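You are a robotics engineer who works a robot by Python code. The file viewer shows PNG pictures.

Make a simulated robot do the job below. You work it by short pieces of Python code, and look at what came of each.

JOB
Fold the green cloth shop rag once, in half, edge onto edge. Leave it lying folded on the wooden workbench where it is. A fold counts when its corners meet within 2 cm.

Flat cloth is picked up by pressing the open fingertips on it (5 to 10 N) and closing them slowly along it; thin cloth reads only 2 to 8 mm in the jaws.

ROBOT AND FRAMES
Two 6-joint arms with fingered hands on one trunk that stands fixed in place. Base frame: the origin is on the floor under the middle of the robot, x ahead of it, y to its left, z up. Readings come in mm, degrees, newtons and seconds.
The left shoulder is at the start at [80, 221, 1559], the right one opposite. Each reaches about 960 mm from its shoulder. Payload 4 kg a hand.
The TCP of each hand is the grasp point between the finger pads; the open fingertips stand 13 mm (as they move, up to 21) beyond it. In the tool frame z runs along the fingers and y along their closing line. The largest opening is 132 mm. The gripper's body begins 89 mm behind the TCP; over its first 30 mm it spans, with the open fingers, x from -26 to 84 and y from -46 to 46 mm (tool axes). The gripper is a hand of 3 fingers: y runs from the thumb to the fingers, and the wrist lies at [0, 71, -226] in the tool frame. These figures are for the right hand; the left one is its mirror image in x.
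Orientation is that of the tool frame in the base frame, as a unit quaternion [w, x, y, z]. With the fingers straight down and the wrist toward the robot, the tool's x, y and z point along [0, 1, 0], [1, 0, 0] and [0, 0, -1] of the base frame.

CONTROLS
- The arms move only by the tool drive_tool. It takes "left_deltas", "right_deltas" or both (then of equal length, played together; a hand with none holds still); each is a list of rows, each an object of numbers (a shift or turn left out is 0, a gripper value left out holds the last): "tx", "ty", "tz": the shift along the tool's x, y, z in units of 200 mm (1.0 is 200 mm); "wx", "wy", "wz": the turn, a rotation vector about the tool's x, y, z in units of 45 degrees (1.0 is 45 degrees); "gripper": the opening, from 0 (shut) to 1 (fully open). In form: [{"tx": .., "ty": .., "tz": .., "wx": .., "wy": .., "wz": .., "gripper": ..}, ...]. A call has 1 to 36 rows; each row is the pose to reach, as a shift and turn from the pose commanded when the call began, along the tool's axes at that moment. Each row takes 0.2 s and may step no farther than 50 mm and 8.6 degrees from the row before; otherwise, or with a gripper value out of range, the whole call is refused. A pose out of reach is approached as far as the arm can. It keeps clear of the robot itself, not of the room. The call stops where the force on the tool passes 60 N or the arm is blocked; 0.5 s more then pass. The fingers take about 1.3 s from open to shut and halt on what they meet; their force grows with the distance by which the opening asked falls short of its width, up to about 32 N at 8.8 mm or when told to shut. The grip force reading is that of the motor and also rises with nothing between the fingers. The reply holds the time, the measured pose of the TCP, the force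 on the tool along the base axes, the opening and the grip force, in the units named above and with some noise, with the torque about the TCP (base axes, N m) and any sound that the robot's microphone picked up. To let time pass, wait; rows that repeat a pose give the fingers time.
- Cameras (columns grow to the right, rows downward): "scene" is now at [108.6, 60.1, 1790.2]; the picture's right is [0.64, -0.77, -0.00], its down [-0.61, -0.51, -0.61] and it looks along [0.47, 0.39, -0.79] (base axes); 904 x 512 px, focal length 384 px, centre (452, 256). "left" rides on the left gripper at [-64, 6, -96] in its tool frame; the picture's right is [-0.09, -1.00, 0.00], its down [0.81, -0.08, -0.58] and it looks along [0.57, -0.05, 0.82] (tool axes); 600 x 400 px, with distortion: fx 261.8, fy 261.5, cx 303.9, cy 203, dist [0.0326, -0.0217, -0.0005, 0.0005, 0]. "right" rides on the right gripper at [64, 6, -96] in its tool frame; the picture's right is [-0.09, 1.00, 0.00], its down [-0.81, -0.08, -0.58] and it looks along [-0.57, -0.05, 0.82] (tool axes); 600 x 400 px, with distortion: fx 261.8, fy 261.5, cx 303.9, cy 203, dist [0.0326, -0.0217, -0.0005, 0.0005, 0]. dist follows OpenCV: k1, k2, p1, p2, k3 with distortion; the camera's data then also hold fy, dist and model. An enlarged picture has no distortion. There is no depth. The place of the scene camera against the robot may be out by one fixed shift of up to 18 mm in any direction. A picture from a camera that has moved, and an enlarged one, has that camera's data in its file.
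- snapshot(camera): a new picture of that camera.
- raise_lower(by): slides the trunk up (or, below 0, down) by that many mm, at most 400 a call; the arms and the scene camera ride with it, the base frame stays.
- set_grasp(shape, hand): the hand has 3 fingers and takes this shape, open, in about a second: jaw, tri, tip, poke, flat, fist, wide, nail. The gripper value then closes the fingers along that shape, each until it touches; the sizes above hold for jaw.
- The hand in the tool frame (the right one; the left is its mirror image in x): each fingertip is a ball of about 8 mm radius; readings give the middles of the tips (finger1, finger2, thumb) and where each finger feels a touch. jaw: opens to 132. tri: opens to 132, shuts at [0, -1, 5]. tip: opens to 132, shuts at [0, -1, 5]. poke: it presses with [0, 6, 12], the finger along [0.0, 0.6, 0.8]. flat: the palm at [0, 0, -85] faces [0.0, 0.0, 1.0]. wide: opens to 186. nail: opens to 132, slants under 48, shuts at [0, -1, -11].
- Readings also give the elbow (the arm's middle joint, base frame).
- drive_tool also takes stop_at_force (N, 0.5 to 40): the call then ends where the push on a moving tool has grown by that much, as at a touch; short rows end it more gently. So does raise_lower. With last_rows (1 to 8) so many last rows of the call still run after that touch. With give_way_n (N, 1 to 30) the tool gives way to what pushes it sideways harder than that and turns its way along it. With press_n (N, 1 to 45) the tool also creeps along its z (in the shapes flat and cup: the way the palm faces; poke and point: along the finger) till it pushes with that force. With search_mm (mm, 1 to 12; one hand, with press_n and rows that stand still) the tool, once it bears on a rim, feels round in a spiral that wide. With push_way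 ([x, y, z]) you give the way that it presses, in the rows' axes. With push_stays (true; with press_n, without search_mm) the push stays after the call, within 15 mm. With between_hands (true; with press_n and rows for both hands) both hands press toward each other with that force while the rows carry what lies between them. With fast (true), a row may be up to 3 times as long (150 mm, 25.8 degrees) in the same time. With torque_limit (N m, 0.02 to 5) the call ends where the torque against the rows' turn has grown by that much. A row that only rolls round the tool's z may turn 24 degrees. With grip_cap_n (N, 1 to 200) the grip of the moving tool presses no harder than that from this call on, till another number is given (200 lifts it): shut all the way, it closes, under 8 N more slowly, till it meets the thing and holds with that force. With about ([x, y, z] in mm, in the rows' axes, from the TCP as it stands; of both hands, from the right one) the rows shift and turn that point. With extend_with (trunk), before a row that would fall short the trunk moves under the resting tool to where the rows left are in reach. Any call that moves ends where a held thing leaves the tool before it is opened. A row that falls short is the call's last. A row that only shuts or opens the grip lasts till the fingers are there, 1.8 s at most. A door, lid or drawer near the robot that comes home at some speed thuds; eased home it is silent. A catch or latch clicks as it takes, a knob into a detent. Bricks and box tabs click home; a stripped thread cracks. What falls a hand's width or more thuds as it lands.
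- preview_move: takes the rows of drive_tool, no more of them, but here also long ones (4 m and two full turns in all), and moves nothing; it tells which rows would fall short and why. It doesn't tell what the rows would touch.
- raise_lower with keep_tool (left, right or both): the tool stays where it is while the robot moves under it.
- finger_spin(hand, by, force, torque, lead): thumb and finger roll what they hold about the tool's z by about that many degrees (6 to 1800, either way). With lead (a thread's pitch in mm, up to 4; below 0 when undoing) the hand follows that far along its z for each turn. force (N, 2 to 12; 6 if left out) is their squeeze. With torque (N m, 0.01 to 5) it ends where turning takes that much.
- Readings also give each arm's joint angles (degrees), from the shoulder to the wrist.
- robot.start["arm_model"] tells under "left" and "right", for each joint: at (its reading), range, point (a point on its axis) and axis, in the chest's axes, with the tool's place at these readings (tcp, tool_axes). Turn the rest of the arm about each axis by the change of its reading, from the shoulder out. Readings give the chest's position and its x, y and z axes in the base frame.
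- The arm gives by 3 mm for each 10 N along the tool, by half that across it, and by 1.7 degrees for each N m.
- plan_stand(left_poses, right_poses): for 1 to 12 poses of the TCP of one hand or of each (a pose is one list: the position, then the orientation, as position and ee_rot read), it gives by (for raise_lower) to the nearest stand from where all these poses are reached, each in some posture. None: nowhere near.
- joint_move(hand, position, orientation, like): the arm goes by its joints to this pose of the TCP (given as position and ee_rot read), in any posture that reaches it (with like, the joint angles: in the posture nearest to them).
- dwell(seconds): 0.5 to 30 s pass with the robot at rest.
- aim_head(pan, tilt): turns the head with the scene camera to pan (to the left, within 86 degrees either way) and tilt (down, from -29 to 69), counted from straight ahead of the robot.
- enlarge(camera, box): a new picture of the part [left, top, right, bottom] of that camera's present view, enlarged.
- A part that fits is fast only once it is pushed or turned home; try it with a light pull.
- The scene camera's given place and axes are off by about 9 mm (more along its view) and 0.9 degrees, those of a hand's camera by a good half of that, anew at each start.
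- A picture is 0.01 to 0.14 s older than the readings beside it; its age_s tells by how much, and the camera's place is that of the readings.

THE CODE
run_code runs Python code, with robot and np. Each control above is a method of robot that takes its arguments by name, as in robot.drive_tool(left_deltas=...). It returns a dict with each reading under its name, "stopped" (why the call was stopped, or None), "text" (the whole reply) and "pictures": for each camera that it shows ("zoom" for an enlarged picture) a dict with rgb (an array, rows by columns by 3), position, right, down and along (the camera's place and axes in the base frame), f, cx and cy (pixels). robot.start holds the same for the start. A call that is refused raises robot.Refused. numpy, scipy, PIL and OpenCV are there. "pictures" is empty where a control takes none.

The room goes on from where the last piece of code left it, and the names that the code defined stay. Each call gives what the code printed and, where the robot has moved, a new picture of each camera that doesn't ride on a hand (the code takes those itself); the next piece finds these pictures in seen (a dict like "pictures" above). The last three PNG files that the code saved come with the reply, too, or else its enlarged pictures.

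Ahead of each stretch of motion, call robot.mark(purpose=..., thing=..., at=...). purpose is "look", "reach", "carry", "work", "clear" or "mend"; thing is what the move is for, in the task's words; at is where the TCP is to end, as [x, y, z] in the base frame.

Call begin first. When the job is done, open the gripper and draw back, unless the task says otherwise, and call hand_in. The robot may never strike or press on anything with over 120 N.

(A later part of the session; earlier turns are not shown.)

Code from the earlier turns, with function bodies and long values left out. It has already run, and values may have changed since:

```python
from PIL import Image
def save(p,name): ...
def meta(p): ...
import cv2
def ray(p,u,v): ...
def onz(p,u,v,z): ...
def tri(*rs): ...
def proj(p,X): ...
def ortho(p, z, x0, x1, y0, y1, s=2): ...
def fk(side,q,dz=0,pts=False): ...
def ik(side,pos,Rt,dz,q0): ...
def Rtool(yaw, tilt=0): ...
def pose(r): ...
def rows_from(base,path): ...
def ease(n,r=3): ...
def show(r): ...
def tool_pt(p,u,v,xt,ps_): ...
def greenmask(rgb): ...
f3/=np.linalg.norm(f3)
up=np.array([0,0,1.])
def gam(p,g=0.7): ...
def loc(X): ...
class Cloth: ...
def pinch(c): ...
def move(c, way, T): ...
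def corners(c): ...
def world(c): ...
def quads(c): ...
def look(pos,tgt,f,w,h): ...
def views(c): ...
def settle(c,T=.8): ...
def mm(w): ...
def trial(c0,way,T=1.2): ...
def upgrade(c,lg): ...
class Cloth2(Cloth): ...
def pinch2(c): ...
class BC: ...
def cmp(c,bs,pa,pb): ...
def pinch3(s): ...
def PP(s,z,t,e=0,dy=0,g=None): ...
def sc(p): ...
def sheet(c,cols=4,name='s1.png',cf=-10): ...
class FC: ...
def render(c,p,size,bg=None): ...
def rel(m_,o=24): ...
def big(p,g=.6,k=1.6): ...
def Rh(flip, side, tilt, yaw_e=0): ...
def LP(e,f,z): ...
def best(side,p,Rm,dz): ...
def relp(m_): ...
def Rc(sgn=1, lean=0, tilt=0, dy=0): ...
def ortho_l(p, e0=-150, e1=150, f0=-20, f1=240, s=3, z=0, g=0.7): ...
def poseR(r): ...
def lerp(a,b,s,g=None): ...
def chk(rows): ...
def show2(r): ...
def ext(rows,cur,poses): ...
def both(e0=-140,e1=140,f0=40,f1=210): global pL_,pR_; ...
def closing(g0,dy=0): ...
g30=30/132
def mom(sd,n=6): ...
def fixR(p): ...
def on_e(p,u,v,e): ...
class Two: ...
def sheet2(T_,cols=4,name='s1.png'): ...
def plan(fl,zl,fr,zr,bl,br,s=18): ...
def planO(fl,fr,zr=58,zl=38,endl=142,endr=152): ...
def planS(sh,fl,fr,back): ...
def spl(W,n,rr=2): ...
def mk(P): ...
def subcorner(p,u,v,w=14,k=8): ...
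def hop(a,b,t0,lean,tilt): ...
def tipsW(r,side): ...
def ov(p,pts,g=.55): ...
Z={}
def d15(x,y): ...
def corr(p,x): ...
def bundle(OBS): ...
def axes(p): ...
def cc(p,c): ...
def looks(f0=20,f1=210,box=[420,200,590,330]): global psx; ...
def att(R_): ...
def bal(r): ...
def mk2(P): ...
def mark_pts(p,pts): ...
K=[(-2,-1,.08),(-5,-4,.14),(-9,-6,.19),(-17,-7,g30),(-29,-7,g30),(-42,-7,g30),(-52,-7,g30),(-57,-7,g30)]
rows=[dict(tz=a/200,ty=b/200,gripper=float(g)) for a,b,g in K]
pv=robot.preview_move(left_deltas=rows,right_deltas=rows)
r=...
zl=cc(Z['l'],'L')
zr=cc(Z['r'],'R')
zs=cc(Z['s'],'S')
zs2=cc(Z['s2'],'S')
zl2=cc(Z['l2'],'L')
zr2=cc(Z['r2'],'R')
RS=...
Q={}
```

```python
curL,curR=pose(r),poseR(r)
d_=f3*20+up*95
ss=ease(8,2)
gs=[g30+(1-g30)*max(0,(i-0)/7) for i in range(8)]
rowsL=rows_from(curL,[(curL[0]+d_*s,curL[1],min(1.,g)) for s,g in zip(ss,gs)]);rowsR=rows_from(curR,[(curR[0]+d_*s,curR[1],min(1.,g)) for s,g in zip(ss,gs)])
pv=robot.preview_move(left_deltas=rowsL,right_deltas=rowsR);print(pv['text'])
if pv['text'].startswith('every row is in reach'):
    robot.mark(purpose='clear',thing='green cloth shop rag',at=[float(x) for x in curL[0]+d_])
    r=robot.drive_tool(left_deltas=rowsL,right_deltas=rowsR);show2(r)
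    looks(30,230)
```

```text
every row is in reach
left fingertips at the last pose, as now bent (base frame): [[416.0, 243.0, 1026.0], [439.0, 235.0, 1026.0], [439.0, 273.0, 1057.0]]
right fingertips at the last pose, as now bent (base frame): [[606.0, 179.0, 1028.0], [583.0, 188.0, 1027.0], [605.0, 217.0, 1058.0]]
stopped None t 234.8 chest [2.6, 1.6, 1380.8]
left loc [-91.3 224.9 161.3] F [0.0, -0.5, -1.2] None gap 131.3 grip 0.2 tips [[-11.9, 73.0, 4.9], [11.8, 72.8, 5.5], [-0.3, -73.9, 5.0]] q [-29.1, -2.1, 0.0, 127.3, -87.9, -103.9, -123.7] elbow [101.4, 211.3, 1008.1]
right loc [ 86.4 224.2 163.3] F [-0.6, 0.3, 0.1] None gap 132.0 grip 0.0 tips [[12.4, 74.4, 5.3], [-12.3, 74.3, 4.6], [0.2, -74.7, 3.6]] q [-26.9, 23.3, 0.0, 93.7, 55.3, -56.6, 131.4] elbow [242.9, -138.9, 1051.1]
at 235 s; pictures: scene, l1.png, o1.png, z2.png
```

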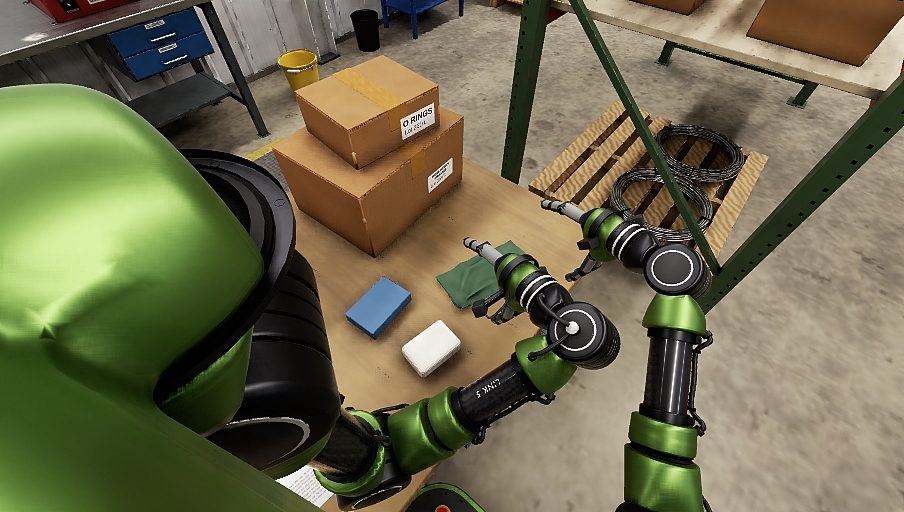

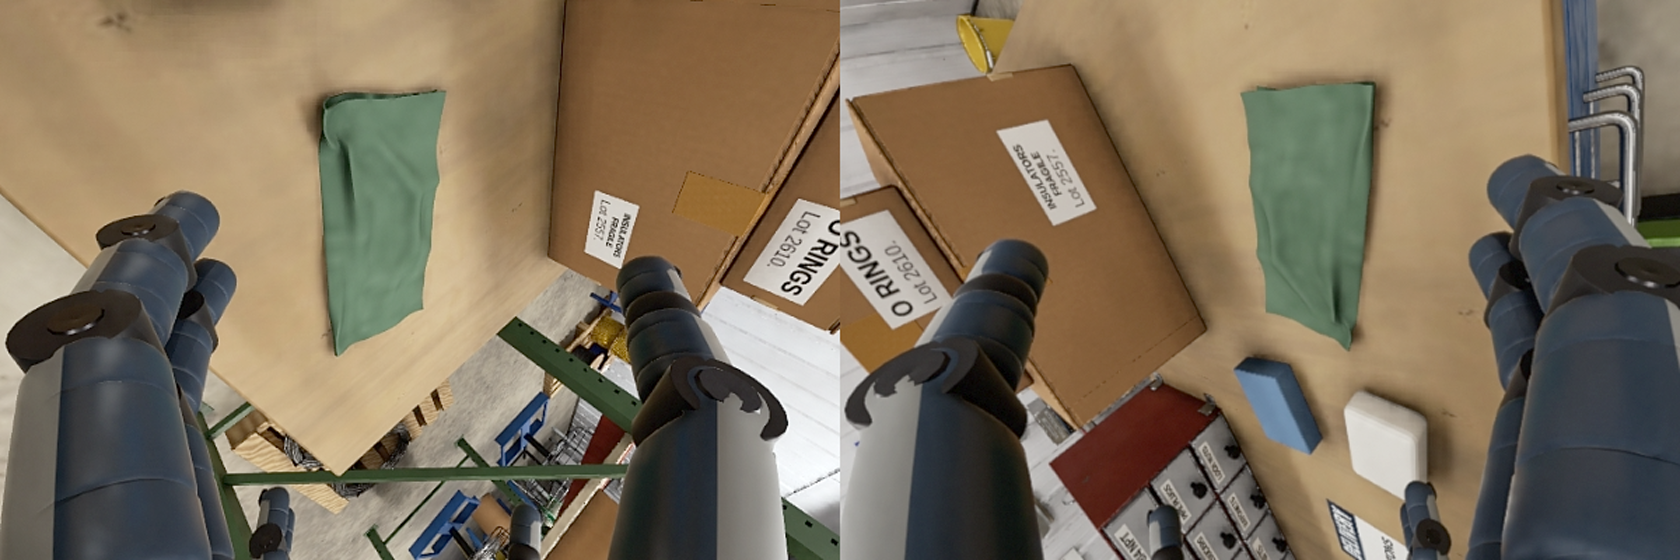

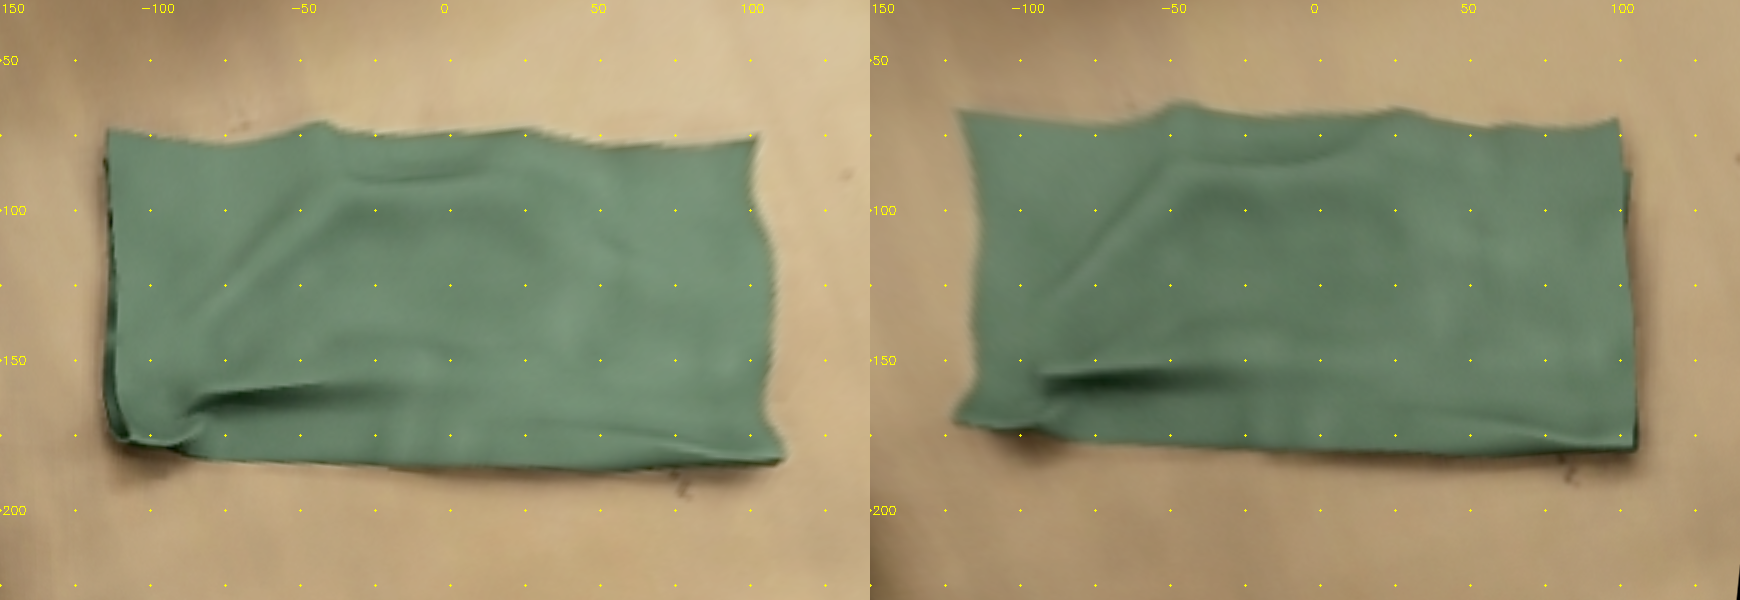

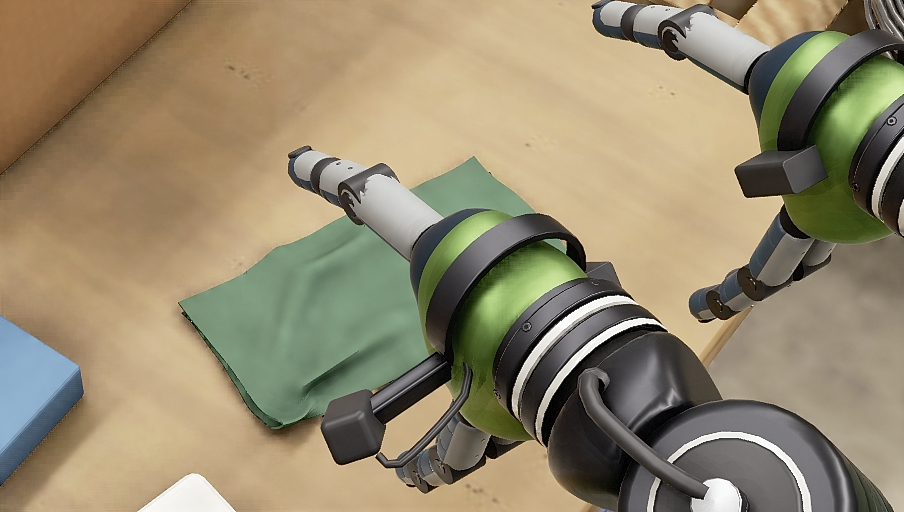

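Request:
hand_in()

```text
Handed in.
```

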